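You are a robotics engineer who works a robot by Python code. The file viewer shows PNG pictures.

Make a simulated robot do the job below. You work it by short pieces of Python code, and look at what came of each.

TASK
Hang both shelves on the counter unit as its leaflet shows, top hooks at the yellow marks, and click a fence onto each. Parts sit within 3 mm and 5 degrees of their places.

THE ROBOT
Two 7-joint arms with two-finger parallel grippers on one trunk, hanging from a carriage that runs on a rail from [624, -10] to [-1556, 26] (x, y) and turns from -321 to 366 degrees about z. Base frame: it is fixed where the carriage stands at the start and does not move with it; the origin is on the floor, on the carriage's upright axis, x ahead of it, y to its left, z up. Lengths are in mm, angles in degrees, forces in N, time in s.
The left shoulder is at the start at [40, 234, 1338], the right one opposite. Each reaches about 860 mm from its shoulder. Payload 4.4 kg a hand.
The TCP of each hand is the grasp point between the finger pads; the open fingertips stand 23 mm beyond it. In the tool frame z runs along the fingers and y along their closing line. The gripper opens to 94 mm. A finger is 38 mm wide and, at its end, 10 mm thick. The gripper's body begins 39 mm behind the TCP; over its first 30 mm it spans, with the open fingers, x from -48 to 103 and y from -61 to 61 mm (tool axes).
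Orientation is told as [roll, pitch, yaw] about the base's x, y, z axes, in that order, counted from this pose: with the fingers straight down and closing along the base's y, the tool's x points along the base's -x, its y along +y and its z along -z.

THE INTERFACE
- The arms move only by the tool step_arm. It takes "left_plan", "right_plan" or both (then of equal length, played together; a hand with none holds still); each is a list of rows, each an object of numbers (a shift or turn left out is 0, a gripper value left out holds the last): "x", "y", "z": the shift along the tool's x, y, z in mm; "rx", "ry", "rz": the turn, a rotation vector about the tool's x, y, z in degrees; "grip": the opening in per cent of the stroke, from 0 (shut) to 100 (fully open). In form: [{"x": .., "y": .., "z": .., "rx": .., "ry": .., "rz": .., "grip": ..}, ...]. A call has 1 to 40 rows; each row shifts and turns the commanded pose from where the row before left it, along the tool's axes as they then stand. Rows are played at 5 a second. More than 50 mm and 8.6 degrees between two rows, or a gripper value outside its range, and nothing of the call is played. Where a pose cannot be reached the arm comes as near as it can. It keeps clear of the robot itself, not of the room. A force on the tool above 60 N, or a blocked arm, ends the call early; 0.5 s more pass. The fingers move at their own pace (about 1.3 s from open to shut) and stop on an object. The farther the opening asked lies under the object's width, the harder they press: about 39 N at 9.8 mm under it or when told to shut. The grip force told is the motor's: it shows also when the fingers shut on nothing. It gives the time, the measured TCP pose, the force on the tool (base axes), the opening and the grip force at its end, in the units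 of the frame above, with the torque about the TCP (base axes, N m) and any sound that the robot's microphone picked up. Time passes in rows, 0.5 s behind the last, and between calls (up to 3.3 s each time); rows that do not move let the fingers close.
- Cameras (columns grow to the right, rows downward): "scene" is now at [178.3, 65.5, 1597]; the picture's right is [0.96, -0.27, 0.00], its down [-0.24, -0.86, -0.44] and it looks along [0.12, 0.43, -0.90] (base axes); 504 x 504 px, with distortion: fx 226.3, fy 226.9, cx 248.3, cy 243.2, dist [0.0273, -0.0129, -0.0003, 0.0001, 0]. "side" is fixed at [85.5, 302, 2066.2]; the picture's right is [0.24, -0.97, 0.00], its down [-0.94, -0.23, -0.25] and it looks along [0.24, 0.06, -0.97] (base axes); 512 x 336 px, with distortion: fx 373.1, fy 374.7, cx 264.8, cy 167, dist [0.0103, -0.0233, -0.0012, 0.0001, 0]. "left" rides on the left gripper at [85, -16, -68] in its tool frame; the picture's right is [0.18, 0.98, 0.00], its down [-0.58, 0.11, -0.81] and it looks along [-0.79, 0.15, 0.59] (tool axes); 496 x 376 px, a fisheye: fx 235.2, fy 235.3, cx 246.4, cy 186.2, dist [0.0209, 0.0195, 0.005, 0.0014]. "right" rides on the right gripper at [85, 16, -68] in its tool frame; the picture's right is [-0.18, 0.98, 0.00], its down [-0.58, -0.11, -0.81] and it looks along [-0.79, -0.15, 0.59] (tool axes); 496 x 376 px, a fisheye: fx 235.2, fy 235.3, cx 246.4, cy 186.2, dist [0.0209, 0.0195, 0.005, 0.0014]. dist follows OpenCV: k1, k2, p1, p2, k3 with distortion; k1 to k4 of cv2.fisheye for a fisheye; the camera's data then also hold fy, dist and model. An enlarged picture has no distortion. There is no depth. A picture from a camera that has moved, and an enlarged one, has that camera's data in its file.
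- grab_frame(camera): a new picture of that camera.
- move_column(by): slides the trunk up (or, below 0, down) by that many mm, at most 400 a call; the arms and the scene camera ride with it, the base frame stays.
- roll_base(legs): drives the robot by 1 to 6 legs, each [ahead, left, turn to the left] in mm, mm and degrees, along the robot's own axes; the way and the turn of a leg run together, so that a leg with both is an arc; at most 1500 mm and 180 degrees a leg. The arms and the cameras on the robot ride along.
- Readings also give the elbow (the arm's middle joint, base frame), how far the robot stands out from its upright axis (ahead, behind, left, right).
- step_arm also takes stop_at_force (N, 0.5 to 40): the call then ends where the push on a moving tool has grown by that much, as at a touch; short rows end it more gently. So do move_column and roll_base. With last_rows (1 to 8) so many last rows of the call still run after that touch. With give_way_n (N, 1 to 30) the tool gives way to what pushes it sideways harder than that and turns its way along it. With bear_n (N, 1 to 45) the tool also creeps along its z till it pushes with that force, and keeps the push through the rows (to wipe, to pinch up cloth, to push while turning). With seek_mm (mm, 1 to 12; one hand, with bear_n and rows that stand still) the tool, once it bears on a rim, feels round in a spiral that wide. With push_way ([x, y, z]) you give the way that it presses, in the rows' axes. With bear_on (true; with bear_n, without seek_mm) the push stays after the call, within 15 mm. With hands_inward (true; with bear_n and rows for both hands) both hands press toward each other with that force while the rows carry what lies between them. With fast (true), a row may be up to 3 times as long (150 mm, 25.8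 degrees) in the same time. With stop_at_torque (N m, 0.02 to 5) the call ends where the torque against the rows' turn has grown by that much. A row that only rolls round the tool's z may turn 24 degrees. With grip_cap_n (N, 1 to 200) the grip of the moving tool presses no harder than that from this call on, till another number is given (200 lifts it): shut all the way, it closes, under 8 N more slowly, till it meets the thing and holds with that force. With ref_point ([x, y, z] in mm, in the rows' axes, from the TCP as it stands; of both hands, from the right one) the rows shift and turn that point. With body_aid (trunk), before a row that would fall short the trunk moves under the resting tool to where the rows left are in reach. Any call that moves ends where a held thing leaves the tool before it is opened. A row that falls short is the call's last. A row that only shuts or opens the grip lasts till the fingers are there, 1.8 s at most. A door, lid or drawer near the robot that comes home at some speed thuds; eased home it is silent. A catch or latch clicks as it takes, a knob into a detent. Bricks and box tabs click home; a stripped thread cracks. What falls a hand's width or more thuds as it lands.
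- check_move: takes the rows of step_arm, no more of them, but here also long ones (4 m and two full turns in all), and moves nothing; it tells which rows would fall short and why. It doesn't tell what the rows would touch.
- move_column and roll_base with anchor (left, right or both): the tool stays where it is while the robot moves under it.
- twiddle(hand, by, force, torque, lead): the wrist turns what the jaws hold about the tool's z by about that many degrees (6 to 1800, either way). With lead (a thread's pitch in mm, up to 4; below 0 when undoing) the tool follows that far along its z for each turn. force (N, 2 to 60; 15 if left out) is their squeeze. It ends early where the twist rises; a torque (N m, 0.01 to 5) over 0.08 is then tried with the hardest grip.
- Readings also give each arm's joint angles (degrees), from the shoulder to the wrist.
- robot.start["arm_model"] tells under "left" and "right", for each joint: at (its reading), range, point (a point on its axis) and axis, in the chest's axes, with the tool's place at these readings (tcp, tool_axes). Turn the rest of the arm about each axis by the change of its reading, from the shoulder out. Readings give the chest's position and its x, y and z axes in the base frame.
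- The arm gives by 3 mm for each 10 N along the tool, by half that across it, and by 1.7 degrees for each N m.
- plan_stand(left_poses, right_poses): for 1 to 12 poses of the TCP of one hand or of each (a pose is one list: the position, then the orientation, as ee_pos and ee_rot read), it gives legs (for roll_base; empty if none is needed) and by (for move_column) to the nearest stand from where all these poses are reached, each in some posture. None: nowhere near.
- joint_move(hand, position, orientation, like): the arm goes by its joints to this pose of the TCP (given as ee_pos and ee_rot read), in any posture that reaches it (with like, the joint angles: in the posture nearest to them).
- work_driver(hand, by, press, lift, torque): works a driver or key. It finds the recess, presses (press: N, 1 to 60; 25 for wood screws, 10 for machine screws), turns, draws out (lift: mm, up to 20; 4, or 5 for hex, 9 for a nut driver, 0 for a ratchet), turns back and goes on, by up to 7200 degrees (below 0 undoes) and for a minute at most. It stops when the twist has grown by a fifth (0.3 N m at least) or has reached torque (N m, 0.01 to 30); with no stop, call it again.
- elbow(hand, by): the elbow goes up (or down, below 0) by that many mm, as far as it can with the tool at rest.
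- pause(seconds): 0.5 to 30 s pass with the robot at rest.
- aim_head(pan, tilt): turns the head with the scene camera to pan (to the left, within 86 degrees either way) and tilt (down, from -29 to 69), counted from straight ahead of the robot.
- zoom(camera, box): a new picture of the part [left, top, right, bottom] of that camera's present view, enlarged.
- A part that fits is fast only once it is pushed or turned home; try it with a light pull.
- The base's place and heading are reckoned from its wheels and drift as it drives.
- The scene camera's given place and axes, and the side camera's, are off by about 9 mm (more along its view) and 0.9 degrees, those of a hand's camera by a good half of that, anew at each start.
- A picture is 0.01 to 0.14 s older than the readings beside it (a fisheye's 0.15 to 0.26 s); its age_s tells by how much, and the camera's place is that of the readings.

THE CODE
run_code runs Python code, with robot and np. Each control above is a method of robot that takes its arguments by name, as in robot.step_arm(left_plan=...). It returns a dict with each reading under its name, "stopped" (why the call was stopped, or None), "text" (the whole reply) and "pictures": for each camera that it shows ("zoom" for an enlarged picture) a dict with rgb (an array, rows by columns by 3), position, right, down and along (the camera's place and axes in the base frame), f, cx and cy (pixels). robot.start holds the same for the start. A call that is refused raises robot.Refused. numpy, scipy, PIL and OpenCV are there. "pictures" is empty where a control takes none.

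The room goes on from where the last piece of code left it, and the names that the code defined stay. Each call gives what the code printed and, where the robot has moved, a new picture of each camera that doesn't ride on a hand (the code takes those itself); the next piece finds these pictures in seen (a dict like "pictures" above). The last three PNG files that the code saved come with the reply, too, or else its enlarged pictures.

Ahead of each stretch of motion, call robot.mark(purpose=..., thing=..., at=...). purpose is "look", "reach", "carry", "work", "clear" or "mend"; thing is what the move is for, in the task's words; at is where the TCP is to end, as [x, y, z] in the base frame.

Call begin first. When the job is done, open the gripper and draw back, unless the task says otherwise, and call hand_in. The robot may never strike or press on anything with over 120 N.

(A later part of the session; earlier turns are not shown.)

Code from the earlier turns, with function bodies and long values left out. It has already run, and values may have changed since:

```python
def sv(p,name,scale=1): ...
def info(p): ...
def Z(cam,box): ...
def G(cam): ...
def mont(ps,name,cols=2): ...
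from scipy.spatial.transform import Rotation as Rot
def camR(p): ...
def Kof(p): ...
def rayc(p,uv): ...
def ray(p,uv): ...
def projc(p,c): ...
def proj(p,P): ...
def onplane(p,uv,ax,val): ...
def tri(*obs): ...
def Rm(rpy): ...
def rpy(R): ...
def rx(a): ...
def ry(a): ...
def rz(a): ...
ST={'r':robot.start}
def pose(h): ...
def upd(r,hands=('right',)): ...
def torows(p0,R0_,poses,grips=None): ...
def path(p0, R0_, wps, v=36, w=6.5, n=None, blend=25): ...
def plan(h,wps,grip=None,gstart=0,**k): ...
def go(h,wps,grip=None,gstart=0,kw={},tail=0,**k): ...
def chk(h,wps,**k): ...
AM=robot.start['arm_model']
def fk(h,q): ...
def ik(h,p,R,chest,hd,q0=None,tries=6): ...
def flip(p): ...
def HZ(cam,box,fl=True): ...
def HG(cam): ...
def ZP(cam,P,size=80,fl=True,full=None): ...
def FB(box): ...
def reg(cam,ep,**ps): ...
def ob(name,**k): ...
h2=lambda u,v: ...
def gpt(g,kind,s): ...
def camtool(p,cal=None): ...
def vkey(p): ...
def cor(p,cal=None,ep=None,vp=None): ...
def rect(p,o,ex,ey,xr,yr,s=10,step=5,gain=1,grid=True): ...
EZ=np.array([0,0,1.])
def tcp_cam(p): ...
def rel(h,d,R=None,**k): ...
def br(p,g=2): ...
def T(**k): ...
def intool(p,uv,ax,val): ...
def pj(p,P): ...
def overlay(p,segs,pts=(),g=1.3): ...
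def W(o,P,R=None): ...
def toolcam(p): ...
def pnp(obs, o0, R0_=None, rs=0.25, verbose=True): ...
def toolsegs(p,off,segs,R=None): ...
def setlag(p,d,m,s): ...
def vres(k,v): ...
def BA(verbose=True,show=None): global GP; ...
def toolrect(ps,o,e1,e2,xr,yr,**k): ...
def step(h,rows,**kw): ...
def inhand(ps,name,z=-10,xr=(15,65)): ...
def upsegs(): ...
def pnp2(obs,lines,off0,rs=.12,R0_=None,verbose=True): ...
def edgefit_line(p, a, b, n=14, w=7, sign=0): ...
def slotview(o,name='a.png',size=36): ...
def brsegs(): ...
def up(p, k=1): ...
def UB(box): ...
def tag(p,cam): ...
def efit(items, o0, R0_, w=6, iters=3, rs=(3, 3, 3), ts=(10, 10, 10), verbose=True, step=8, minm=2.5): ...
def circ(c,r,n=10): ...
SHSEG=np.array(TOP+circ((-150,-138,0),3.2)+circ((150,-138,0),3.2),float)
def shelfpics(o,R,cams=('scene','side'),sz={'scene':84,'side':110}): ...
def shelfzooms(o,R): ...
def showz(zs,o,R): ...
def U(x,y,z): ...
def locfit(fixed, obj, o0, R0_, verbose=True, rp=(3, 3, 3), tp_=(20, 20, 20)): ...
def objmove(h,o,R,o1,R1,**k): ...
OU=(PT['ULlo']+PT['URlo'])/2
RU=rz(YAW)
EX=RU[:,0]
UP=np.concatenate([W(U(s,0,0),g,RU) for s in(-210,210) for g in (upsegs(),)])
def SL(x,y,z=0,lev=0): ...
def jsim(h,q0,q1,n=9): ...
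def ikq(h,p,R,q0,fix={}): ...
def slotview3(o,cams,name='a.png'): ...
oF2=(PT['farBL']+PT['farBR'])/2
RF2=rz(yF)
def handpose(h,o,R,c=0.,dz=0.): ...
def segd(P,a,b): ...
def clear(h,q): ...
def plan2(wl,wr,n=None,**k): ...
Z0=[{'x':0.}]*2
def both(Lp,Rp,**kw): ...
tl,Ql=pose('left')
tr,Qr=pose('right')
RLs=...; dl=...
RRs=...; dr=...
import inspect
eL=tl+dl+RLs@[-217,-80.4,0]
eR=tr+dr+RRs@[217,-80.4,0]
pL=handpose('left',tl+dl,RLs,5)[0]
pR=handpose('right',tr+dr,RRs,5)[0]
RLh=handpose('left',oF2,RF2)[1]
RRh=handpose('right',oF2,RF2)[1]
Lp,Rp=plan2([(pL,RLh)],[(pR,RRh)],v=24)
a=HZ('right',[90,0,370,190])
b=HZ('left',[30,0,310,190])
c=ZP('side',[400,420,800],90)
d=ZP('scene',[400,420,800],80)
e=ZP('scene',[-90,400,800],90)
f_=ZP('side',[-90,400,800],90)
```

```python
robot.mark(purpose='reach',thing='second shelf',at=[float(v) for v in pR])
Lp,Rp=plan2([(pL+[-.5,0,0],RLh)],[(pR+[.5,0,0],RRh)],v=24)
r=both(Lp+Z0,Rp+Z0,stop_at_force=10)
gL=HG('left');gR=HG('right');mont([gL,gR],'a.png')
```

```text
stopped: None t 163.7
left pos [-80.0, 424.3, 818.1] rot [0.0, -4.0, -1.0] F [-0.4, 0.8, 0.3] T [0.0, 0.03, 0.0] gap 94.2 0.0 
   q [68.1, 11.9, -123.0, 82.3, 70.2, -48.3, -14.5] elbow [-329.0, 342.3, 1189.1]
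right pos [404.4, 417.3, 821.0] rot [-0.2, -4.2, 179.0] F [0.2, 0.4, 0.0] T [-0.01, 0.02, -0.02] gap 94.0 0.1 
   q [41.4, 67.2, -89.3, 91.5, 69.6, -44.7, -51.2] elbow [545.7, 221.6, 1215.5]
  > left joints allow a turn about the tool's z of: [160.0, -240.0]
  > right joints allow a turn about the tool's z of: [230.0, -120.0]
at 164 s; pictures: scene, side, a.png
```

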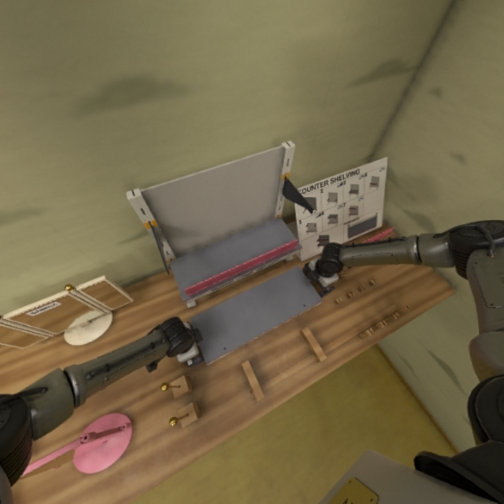

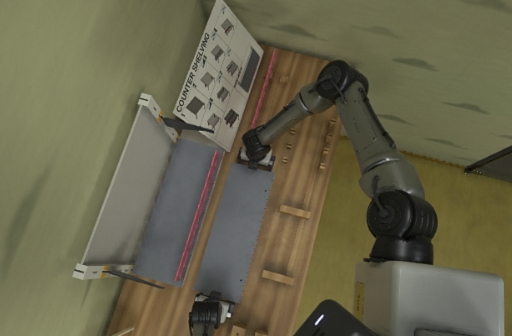

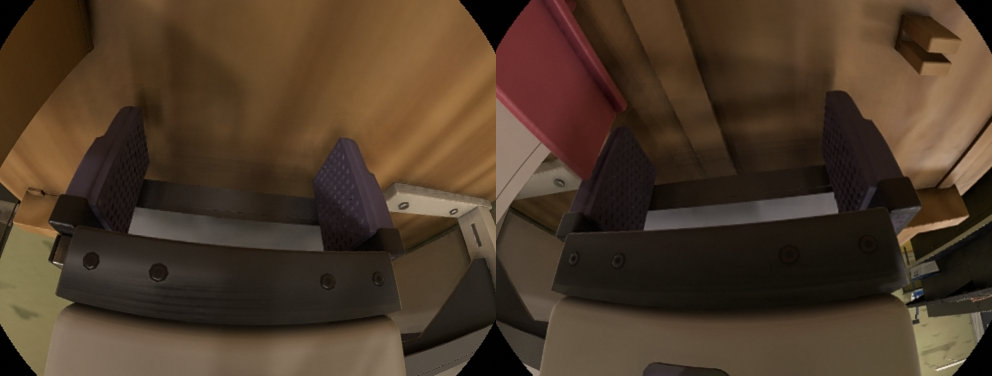

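```python
def midref():
    pl_,_=pose('left');pr_,Rr_=pose('right');return [float(v) for v in Rr_.T@((pl_-pr_)/2)]
print(midref())
robot.mark(purpose='reach',thing='second shelf',at=[float(v) for v in pR-[5,0,0]])
r=both([{'x':0.}]*8,[{'x':0.}]*8,hands_inward=True,bear_n=20,ref_point=midref())
print(r['text'])
gL=HG('left');gR=HG('right');mont([gL,gR],'a.png')
```

```text
[-241.4675012106049, 0.7944737030362423, 19.183512990109342]
stopped: None t 165.5
left pos [-75.3, 427.3, 819.5] rot [0.0, -3.3, -1.1] F [-21.2, -1.5, 4.1] T [-0.02, 0.0, -0.21] gap 94.2 0.1 
   q [68.1, 11.0, -122.7, 81.6, 70.4, -49.3, -14.5] elbow [-323.5, 342.2, 1187.5]
right pos [399.4, 416.4, 821.7] rot [-0.1, -3.2, 178.8] F [18.0, -1.3, 1.2] T [0.03, -0.21, 0.11] gap 94.0 0.1 
   q [41.4, 66.8, -89.2, 92.2, 67.5, -45.8, -48.9] elbow [542.2, 224.6, 1209.9]
  > left joints allow a turn about the tool's z of: [160.0, -240.0]
  > right joints allow a turn about the tool's z of: [230.0, -130.0]
clock: 165.5
left_ee_pos: [-75.3, 427.3, 819.5]
left_ee_rot: [0.0, -3.3, -1.1]
left_force: [-21.2, -1.5, 4.1]
left_mean force: [-16.77, -1.26, 3.79]
left_torque: [-0.02, 0.0, -0.21]
left_finger_gap: 94.2
left_finger_force: 0.1
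left_joint angles: [68.1, 11.0, -122.7, 81.6, 70.4, -49.3, -14.5]
left_elbow: [-323.5, 342.2, 1187.5]
right_ee_pos: [399.4, 416.4, 821.7]
right_ee_rot: [-0.1, -3.2, 178.8]
right_force: [18.0, -1.3, 1.2]
right_mean force: [14.6, -0.28, 0.99]
right_torque: [0.03, -0.21, 0.11]
right_finger_gap: 94.0
right_finger_force: 0.1
right_joint angles: [41.4, 66.8, -89.2, 92.2, 67.5, -45.8, -48.9]
right_elbow: [542.2, 224.6, 1209.9]
left joints allow a turn about the tool's z of: [160.0, -240.0]
right joints allow a turn about the tool's z of: [230.0, -130.0]
trunk travel left (down, up): [-479.0, 291.0]
robot x, y, heading: [1.9, 0.7, 96.9]
stands out: [497.0, 94.0, 360.0, 633.0]
chest position: [0.6, 0.1, 1341.7]
chest axes: [[-0.1196, 0.9928, 0.0], [-0.9928, -0.1196, 0.0003], [0.0003, 0.0, 1.0]]
head pan, tilt: [-34.9, 58.0]
at 166 s; pictures: scene, side, a.png
```

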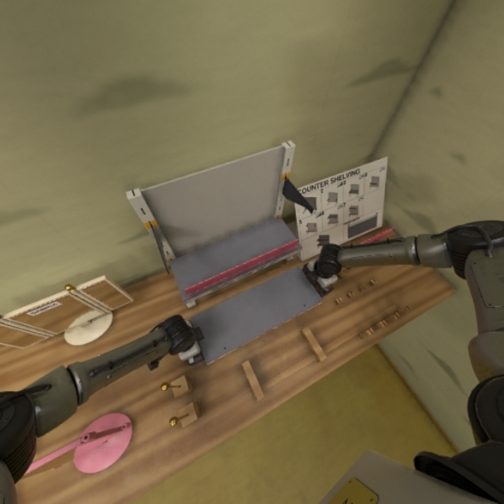

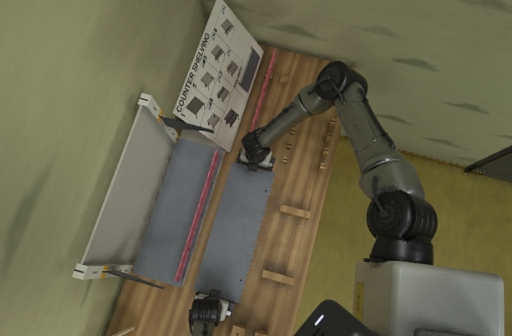

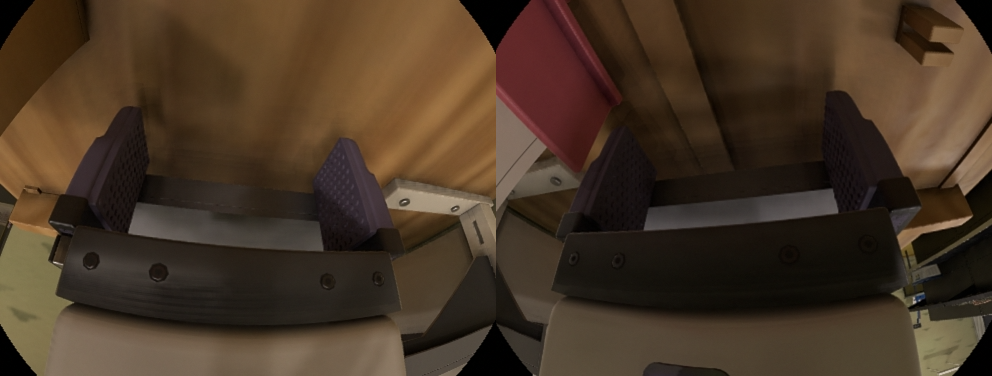

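```python
def carry_rows(ds,RL_=None,RR_=None,ws=None):
    RL_=RLh if RL_ is None else RL_;RR_=RRh if RR_ is None else RR_
    L=[];Rr=[]
    for i,d in enumerate(ds):
        w=np.zeros(3) if ws is None else np.array(ws[i],float)
        for out,Q in((L,RL_),(Rr,RR_)):
            a_=Q.T@np.array(d,float);b_=Q.T@w
            out.append({k:float(v) for k,v in zip(('x','y','z','rx','ry','rz'),np.r_[a_,b_])})
        D=Rot.from_rotvec(np.radians(w)).as_matrix();RL_=D@RL_;RR_=D@RR_
    return L,Rr
P0=(pose('left'),pose('right'));gL0,gR0=gL,gR
robot.mark(purpose='carry',thing='second shelf',at=[399.,414.,847.])
L_,R_=carry_rows([[0,0,2],[0,0,4],[0,-.5,6],[0,-1,7],[0,-.5,4],[0,0,2]]+[[0,0,0]]*3)
r=both(L_,R_,hands_inward=True,bear_n=20,ref_point=midref())
print(r['left_mean force'],r['right_mean force'])
gL=HG('left');gR=HG('right');mont([gL0,gR0,gL,gR],'a.png')
```

```text
stopped: None t 167.5
left pos [-75.0, 424.4, 840.8] rot [-0.1, -3.1, -1.1] F [-20.2, 0.1, -3.2] T [-0.03, 0.05, -0.21] gap 94.2 0.2 
   q [70.3, 12.2, -122.0, 85.8, 70.2, -51.4, -12.7] elbow [-334.7, 344.0, 1201.9]
right pos [400.6, 412.5, 844.5] rot [0.1, -3.0, 178.7] F [20.0, -0.9, -2.9] T [0.03, -0.26, 0.08] gap 94.0 0.1 
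   q [42.5, 69.4, -88.4, 96.3, 67.3, -48.2, -47.8] elbow [549.5, 219.4, 1224.7]
  > left joints allow a turn about the tool's z of: [160.0, -240.0]
  > right joints allow a turn about the tool's z of: [220.0, -130.0]
[-19.71, 0.24, -2.33] [19.78, -0.34, -3.08]
at 168 s; pictures: scene, side, a.png
```

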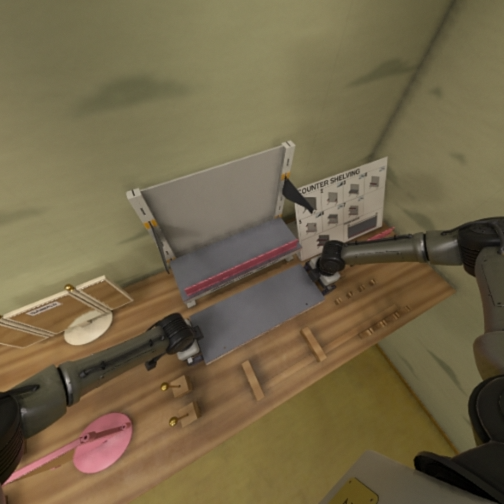

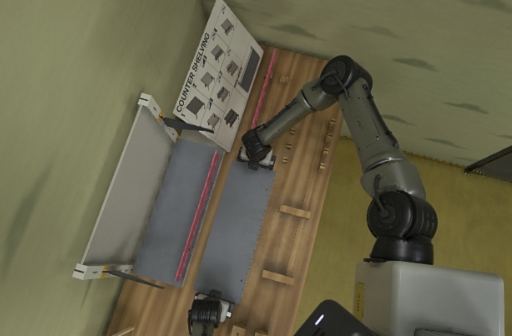

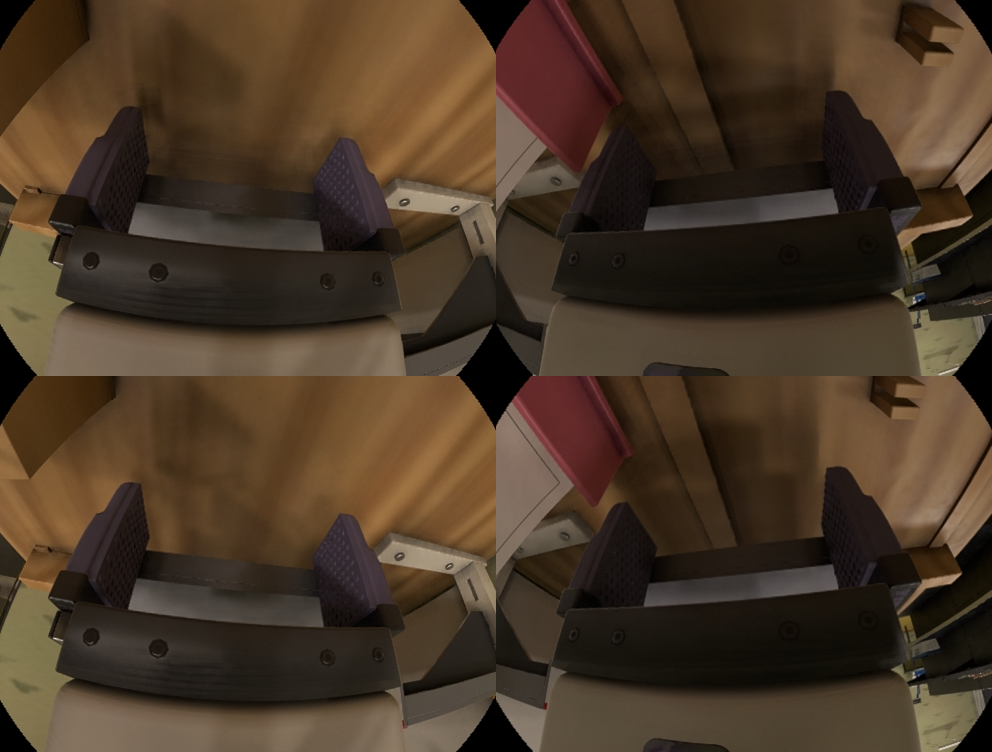

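```python
(pl_,Rl_),(pr_,Rr_)=pose('left'),pose('right')
oC=np.array([162.3,497.5,846.0]);RC=rz(-1.0)
zs=shelfzooms(oC,RC)
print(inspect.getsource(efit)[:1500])
showz(zs,oC,RC)
```

```text
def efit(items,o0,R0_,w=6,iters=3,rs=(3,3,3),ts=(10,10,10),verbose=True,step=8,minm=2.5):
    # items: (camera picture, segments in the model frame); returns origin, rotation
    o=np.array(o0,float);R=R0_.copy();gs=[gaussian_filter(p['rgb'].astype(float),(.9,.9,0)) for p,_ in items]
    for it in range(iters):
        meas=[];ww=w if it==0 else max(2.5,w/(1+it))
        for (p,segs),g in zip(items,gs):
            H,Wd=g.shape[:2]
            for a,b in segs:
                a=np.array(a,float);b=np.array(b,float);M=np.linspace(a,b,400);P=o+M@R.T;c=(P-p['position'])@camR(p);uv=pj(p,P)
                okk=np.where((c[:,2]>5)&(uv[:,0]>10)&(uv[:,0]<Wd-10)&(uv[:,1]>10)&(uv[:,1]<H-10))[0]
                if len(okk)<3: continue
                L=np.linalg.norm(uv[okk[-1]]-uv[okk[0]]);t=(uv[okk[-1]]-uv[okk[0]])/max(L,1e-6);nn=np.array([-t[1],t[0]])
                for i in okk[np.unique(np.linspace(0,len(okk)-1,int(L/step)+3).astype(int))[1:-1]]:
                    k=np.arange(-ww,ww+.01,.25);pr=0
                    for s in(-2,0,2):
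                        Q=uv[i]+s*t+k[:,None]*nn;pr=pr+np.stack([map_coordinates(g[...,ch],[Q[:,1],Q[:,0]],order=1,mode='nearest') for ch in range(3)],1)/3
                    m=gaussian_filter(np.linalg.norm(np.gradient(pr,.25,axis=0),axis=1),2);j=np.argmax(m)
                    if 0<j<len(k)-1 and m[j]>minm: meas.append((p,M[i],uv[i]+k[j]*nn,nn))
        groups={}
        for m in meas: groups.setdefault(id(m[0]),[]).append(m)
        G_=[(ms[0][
at 168 s; pictures: a.png, b.png, c.png
```

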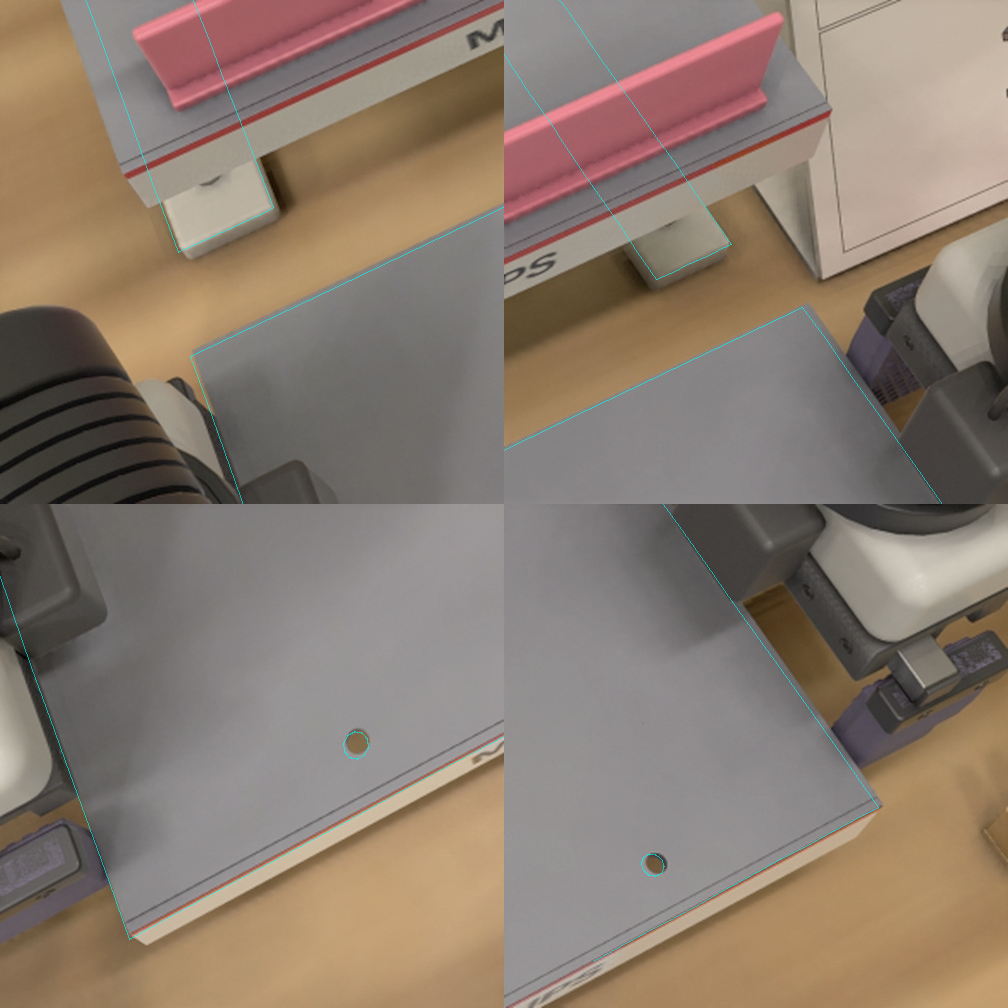

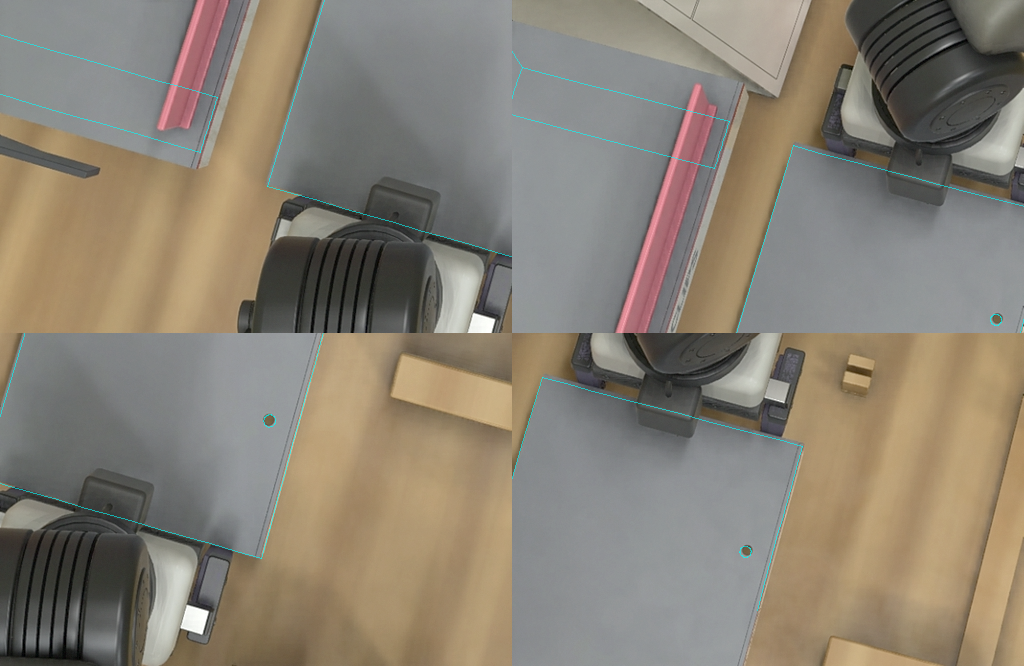

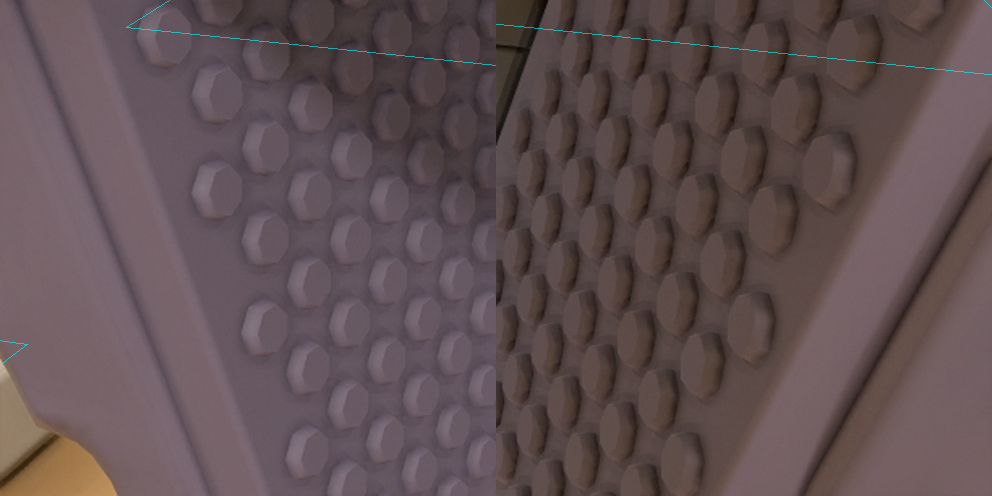

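```python
oC=oC+[.4,.3,0]
mid=(pl_+pr_)/2;mC=RC.T@(mid-oC);print('mid in shelf',mC)
RH=RU@rx(.5);oH=U(0,-10,237);midH=oH+RH@mC
ps_=path(mid,np.eye(3),[(np.array([mid[0]+6,mid[1],midH[2]+2]),RH@RC.T),(midH,RH@RC.T)],v=24,blend=48)
ds=[];ws=[];p_,Q_=mid,np.eye(3)
for q_,Qn in ps_:
    ds.append(q_-p_);ws.append(Rot.from_matrix(Qn@Q_.T).as_rotvec(degrees=True));p_,Q_=q_,Qn
    print((RU.T@(q_-Qn@RC@mC-OU)).round(1),end=' ')
L_,R_=carry_rows(ds+[[0,0,0]]*3,ws=ws+[[0,0,0]]*3)
print(len(L_));print(robot.check_move(left_plan=L_,right_plan=R_)['text'])
ql=ST['r']['left_joint angles'];qr=ST['r']['right_joint angles']
for q_,Qn in ps_[::4]+ps_[-1:]:
    ql,el=ikq('left',q_+Qn@(pl_-mid),Qn@Rl_,ql);qr,er=ikq('right',q_+Qn@(pr_-mid),Qn@Rr_,qr)
    print(ql.round(),round(el,1),clear('left',ql),qr.round(),round(er,1))
print(AM['left']['range'],AM['right']['range'])
```

```text
mid in shelf [  1.48 -79.34  -3.35]
[  -8.5 -179.3  -65.2] [  -8.1 -179.3  -47.1] [  -7.7 -179.3  -24.6] [  -7.2 -179.3   -2. ] [  -6.8 -179.3   20.6] [  -6.4 -179.3   43.1] [  -5.9 -179.3   65.7] [  -5.5 -179.3   88.2] [  -5.1 -179.3  110.8] [  -4.6 -179.3  133.4] [  -4.2 -179.3  155.9] [  -3.8 -179.3  178.5] [  -3.3 -178.7  200.5] [  -2.9 -173.7  218. ] [  -2.5 -163.4  230.1] [  -2.2 -147.8  236.9] [  -1.8 -127.1  238.4] [  -1.5 -104.6  238.1] [ -1.1 -82.  237.9] [ -0.8 -59.5 237.6] [ -0.4 -37.  237.3] [ -0.1 -19.  237.1] [ -0. -10. 237.] 26
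every row is in reach
[  71.   13. -122.   88.   70.  -52.  -12.] 0.0 [102, 163, 144, 158] [ 43.  71. -88.  98.  68. -49. -48.] 0.0
[  80.   16. -119.   99.   74.  -58.   -9.] 0.0 [158, 205, 197, 209] [ 48.  79. -85. 109.  71. -58. -47.] 0.0
[  89.   19. -114.  107.   81.  -64.   -7.] 0.0 [232, 267, 260, 269] [ 55.  86. -79. 118.  78. -68. -48.] 0.0
[  97.   21. -109.  112.   90.  -70.   -8.] 0.0 [314, 340, 326, 332] [ 62.  90. -72. 122.  86. -79. -49.] 0.0
[  99.   19. -105.  102.   96.  -73.  -17.] 0.0 [365, 393, 359, 361] [ 67.  83. -69. 113.  89. -87. -52.] 0.0
[  96.   12. -104.   80.   99.  -76.  -32.] 0.0 [388, 402, 352, 350] [ 71.  71. -69.  94.  86. -92. -59.] 0.0
[  95.    9. -103.   72.  100.  -77.  -37.] 0.0 [391, 395, 347, 346] [ 72.  67. -69.  88.  85. -92. -62.] 0.0
[[-66.0, 170.0], [-23.0, 147.0], [-147.0, 147.0], [2.0, 144.0], [-164.0, 164.0], [-115.0, 115.0], [-172.0, 172.0]] [[-66.0, 170.0], [-23.0, 147.0], [-147.0, 147.0], [2.0, 144.0], [-164.0, 164.0], [-115.0, 115.0], [-172.0, 172.0]]
at 168 s; pictures: scene, side
```

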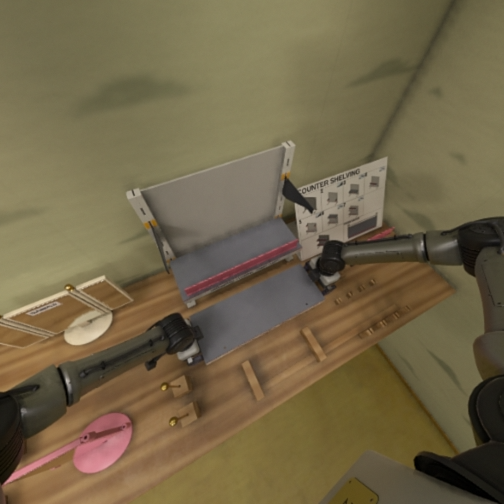

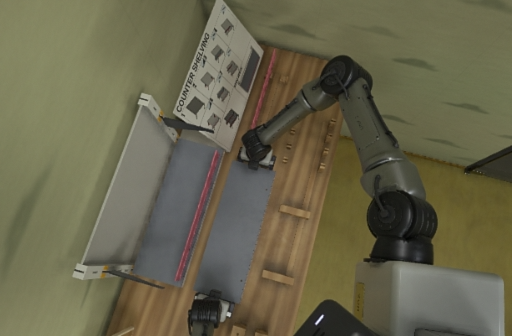

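```python
robot.mark(purpose='carry',thing='second shelf',at=[float(v) for v in midH+RH@RC.T@(pr_-mid)])
print('expect',midH+RH@RC.T@(pl_-mid),midH+RH@RC.T@(pr_-mid))
HOLD0=dict(o=oC.copy(),R=RC.copy(),pl=pl_.copy(),pr=pr_.copy(),Rl=Rl_,Rr=Rr_)
r=both(L_,R_,hands_inward=True,bear_n=23,ref_point=midref())
RLc=RH@RC.T@RLh;RRc=RH@RC.T@RRh
print(r['left_mean force'],r['right_mean force'],r['chest position'])
gL=HG('left');gR=HG('right');mont([gL0,gR0,gL,gR],'a.png')
```

```text
expect [ -63.39  593.65 1151.32] [ 412.2   581.61 1154.99]
stopped: None t 172.9
left pos [-64.2, 593.2, 1152.2] rot [0.3, -3.3, -1.2] F [-24.0, -0.5, -2.8] T [-0.01, 0.16, -0.51] gap 94.2 0.1 
   q [92.2, 10.1, -98.7, 71.7, 96.5, -79.9, -37.3] elbow [-321.7, 379.7, 1351.7]
right pos [409.9, 580.9, 1155.0] rot [-0.4, -2.9, 178.7] F [24.3, 0.6, -3.1] T [0.0, -0.33, 0.18] gap 94.0 0.0 
   q [68.1, 66.0, -63.5, 88.1, 83.4, -94.2, -62.0] elbow [538.9, 275.9, 1290.7]
  > left joints allow a turn about the tool's z of: [130.0, -210.0]
  > right joints allow a turn about the tool's z of: [230.0, -110.0]
[-22.4, 0.27, -2.95] [22.69, 0.1, -3.14] [0.8, -0.2, 1341.6]
at 173 s; pictures: scene, side, a.png
```

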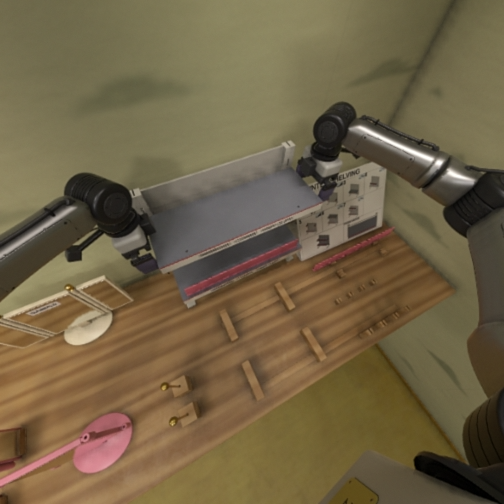

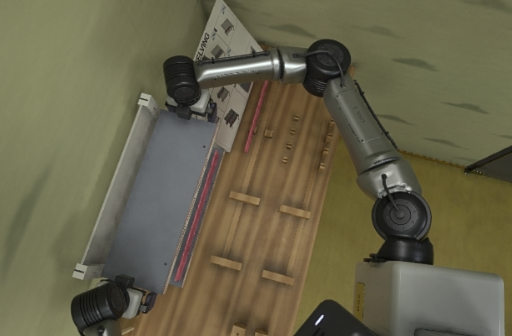

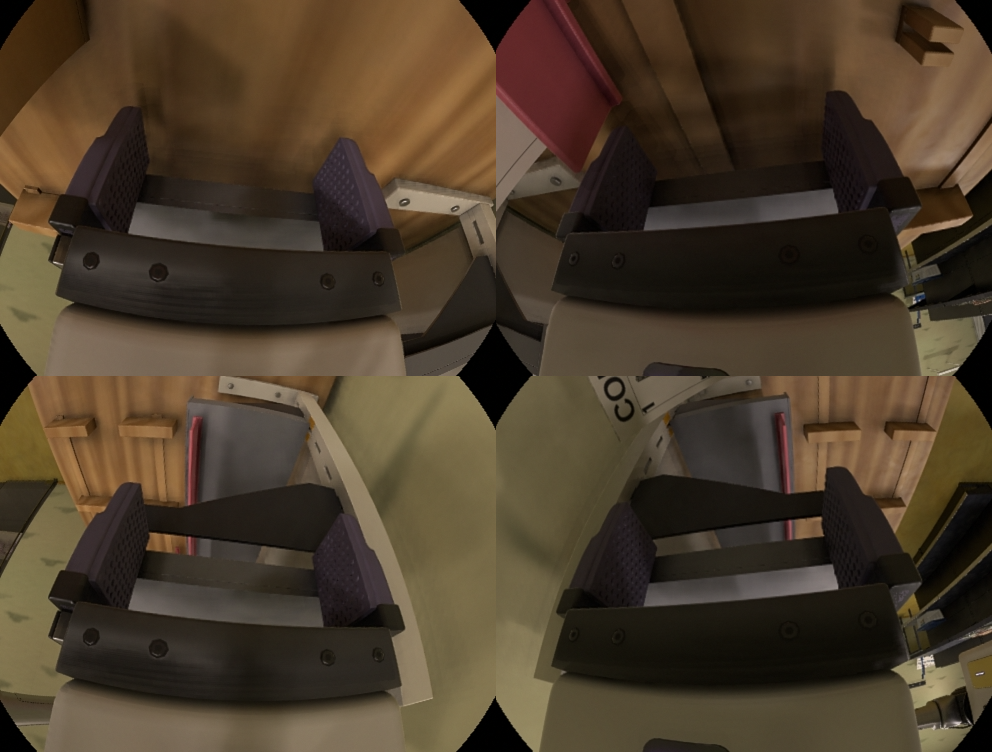

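```python
oE=oH+[-1.5,-.6,.4];RE=RH
gS=G('scene');gD=G('side');cc=lambda x,y,z=0:oE+RE@[x,y,z]
zs=[tag(ZP('scene',cc(-200,5,15),56,full=gS),'scene'),tag(ZP('scene',cc(200,5,15),46,full=gS),'scene'),tag(ZP('scene',cc(-185,-145),56,full=gS),'scene'),tag(ZP('scene',cc(185,-145),42,full=gS),'scene'),
    tag(ZP('side',cc(-200,5,20),60,full=gD),'side'),tag(ZP('side',cc(200,5,20),60,full=gD),'side'),tag(ZP('side',cc(-185,-145),60,full=gD),'side'),tag(ZP('side',cc(185,-145),60,full=gD),'side')]
ims=[overlay(cor(p_),np.concatenate([W(oE,SHSEG,RE),UP])) for p_ in zs]
mont(ims[:4],'a.png');mont(ims[4:],'b.png');mont([br(p_,1.3) for p_ in zs[:4]],'c.png')
```

```text
at 173 s; pictures: a.png, b.png, c.png
```

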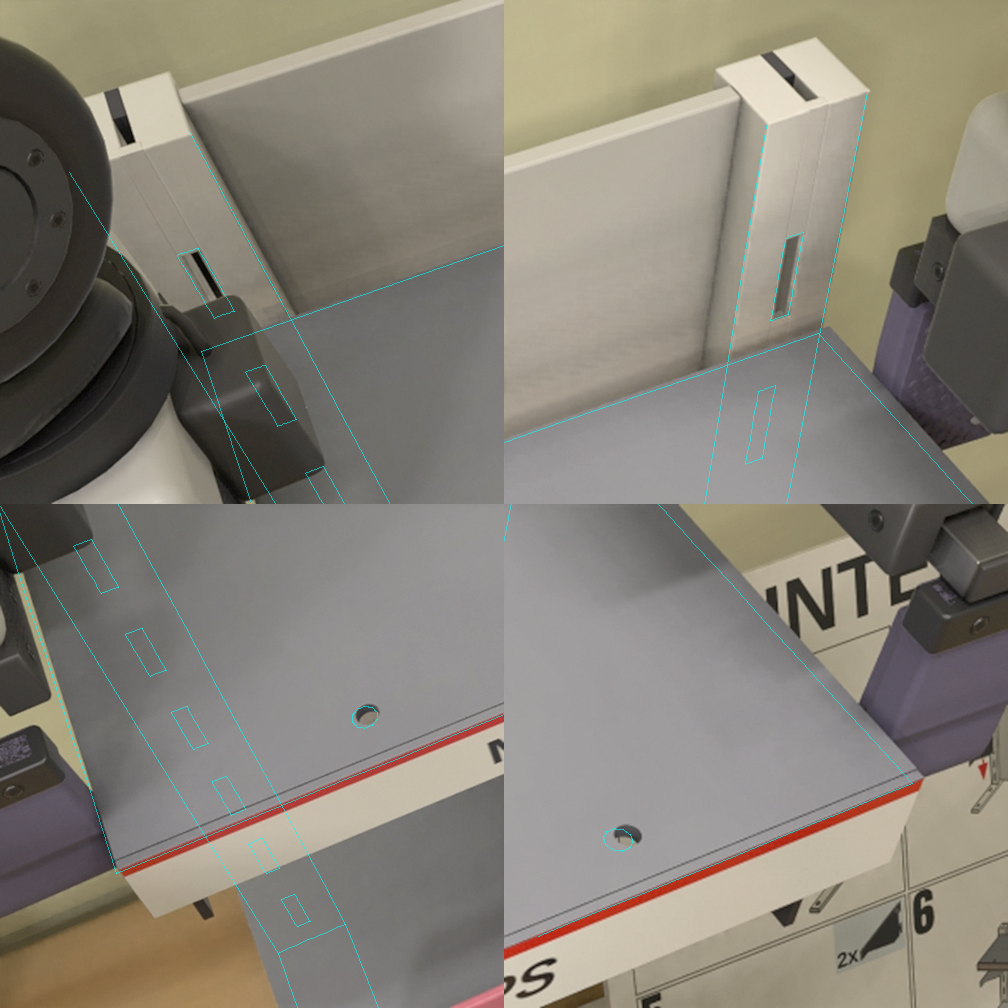

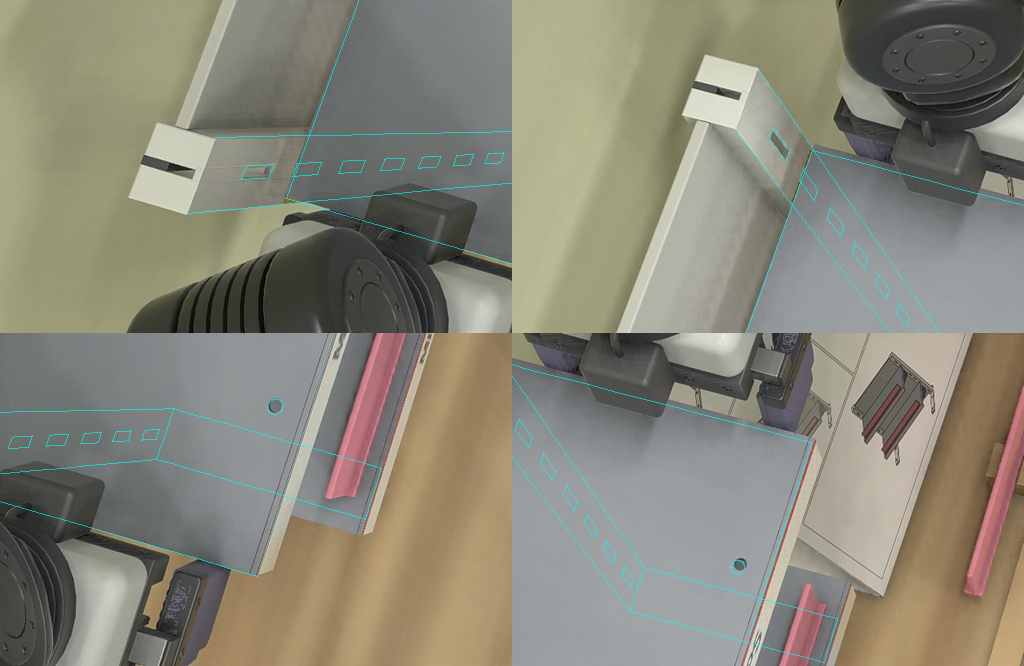

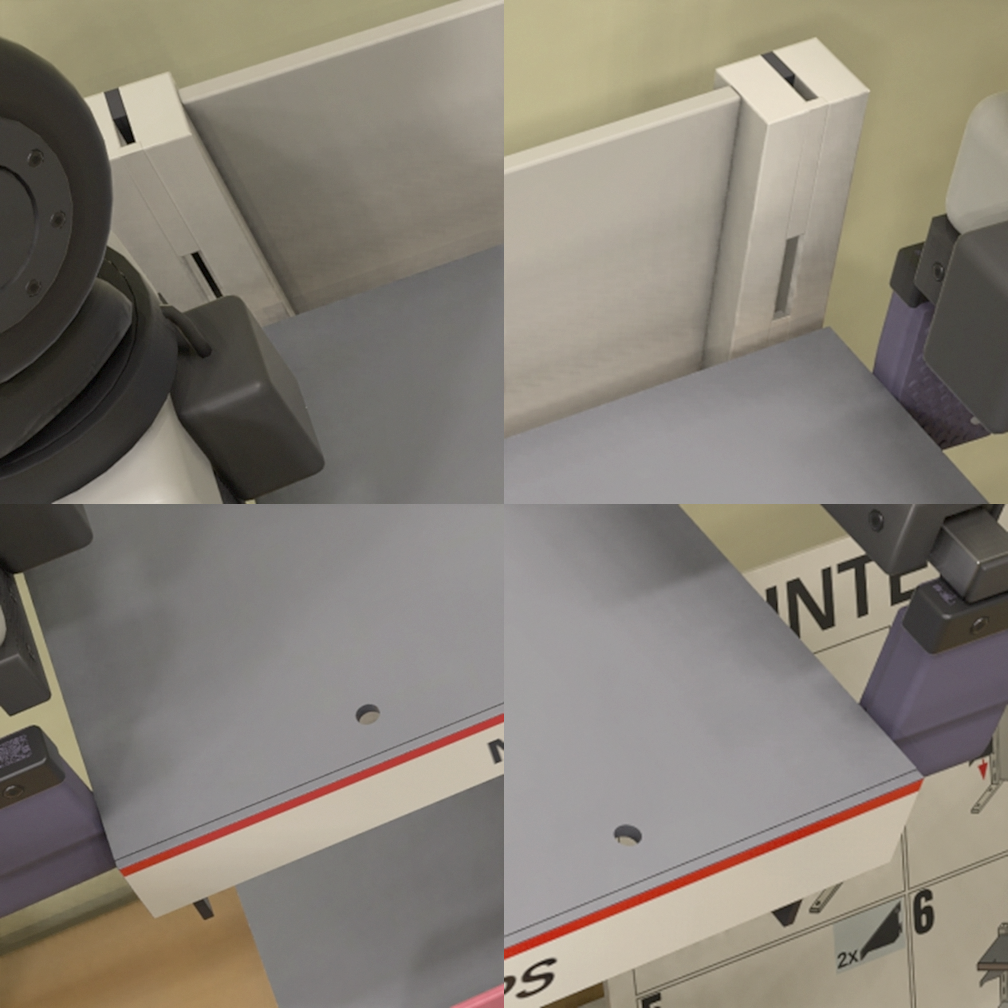

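```python
fx=[(zs[0],(191,134),(-195,0,300)),(zs[0],(200,251),(-207.2,0,263)),(zs[1],(767,125),(195,0,300)),(zs[1],(869,92),(225,0,300)),(zs[1],(786,238),(207.2,0,263)),(zs[1],(802,234),(212.8,0,263)),(zs[1],(773,319),(207.2,0,237)),(zs[1],(789,315),(212.8,0,237)),
    (zs[4],(216,138),(-195,0,300)),(zs[4],(187,214),(-225,0,300)),(zs[5],(759,69),(225,0,300)),(zs[5],(737,127),(195,0,300))]
ob=[(zs[1],(830,326),(217,0,0)),(zs[2],(367.5,714),(-150,-138,0)),(zs[2],(117,868),(-217,-153,0)),(zs[3],(627.5,835),(150,-138,0)),(zs[3],(923,777),(217,-153,0)),
    (zs[4],(285,197),(-217,0,0)),(zs[5],(813,146),(217,0,0)),(zs[6],(275,406),(-150,-138,0)),(zs[7],(740,564),(150,-138,0))]
oM,RM=locfit(fx,ob,oE,RE)
o2,R2=efit([(cor(p_),SHSEG) for p_ in zs],oM,RM,w=4)
print(RU.T@(o2-OU),Rot.from_matrix(RU.T@R2).as_euler('xyz',degrees=True))
ims=[overlay(cor(p_),np.concatenate([W(o2,SHSEG,R2),UP])) for p_ in zs]
mont(ims[:4],'a.png');mont(ims[4:],'b.png')
hl=HZ('left',[120,70,400,280]);hr=HZ('right',[90,70,370,280]);mont([br(hl,2),br(hr,2)],'c.png')
```

```text
unit frame [ -0.38 -11.29 240.08] rot [ 0.6  -0.13 -0.23] sd [0.25 0.37 0.75 0.2  0.18 0.1 ] 
res [1, 1, 0, -2, 0, 0, -1, 1, 0, 0, 2, -2, -1, 1, 0, -1, 0, 0, 0, 0, 0, 0, -1, 3, -2, 0, -1, -1, 1, 1, 0, -1, 0, 1, 0, -1, 2, 0, 0, 0, 0, 0]
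fit [ 174.05  665.07 1160.29] rot [ 0.44 -0.25 -1.24] n 447 med px 0.24212444594918026 sd [0.1  0.17 0.22 0.07 0.07 0.05]
[ -0.24 -11.88 240.09] [ 0.44 -0.25 -0.23]
at 173 s; pictures: a.png, b.png, c.png
```

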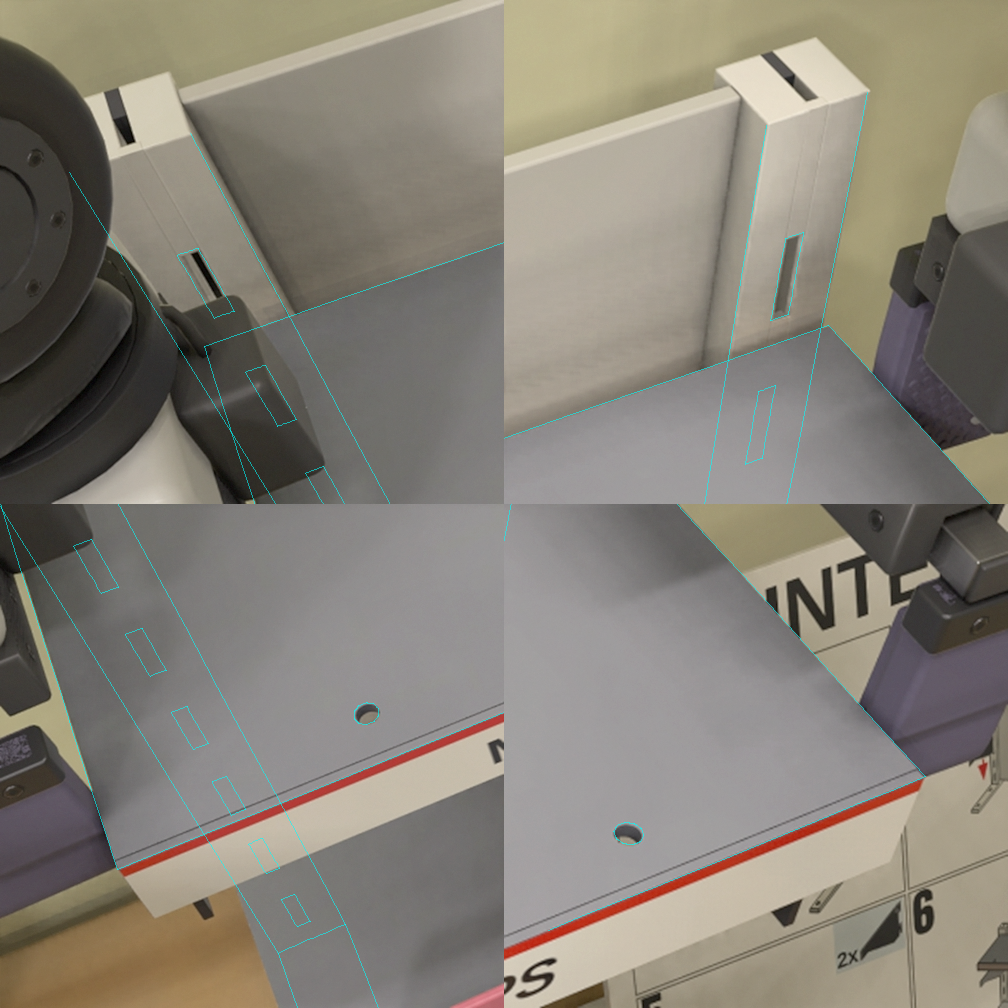

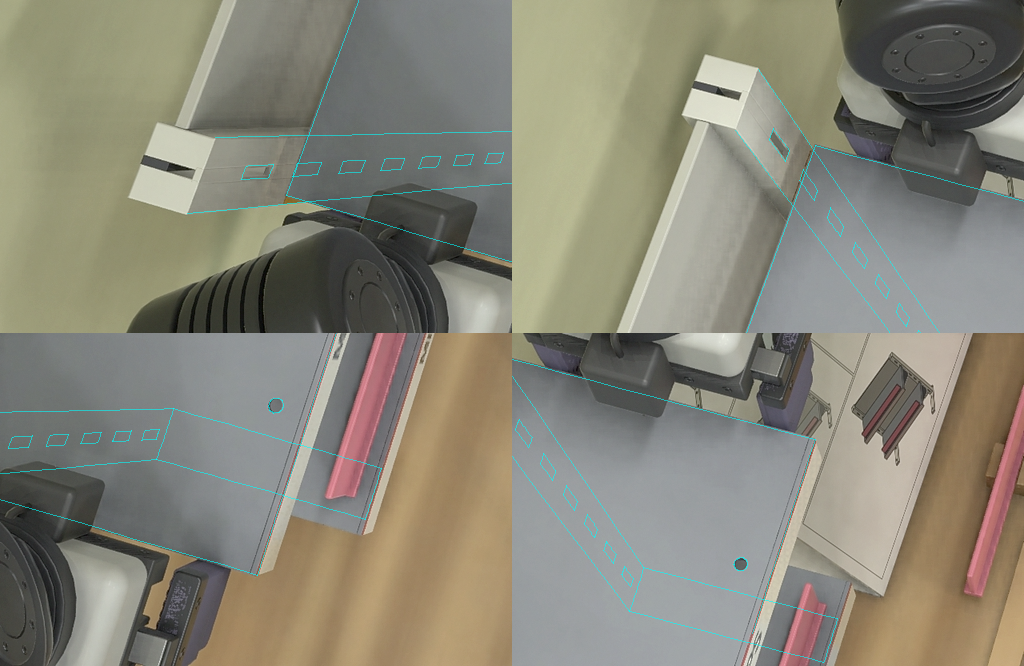

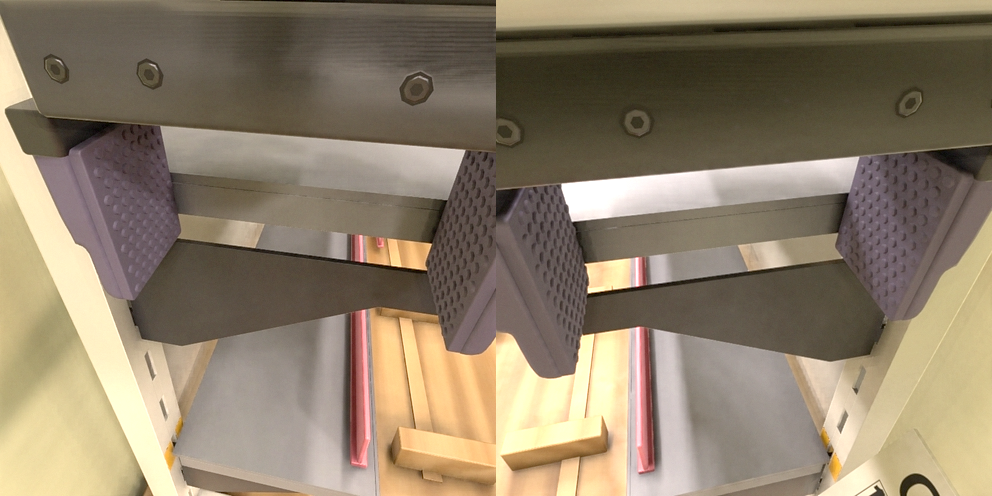

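```python
tz=[tag(ZP('scene',U(s*210,-150,180),20,full=gS),'scene') for s in(-1,1)]
ims=[rect(cor(p_),U(s*210,-150,200),EX,EZ,(-20,20),(-35,5),s=12,gain=1.4) for p_,s in zip(tz,(-1,1))]
tag(hl,'left');tag(hr,'right')
BRS=np.concatenate([W(U(s*210,0,200),brsegs(),RU@rx(.7)) for s in(-1,1)])
ims+=[overlay(cor(p_),np.concatenate([W(o2,SHSEG,R2),UP,BRS]),g=2) for p_ in(hl,hr)]
mont(ims,'a.png')
```

```text
at 173 s; pictures: a.png
```

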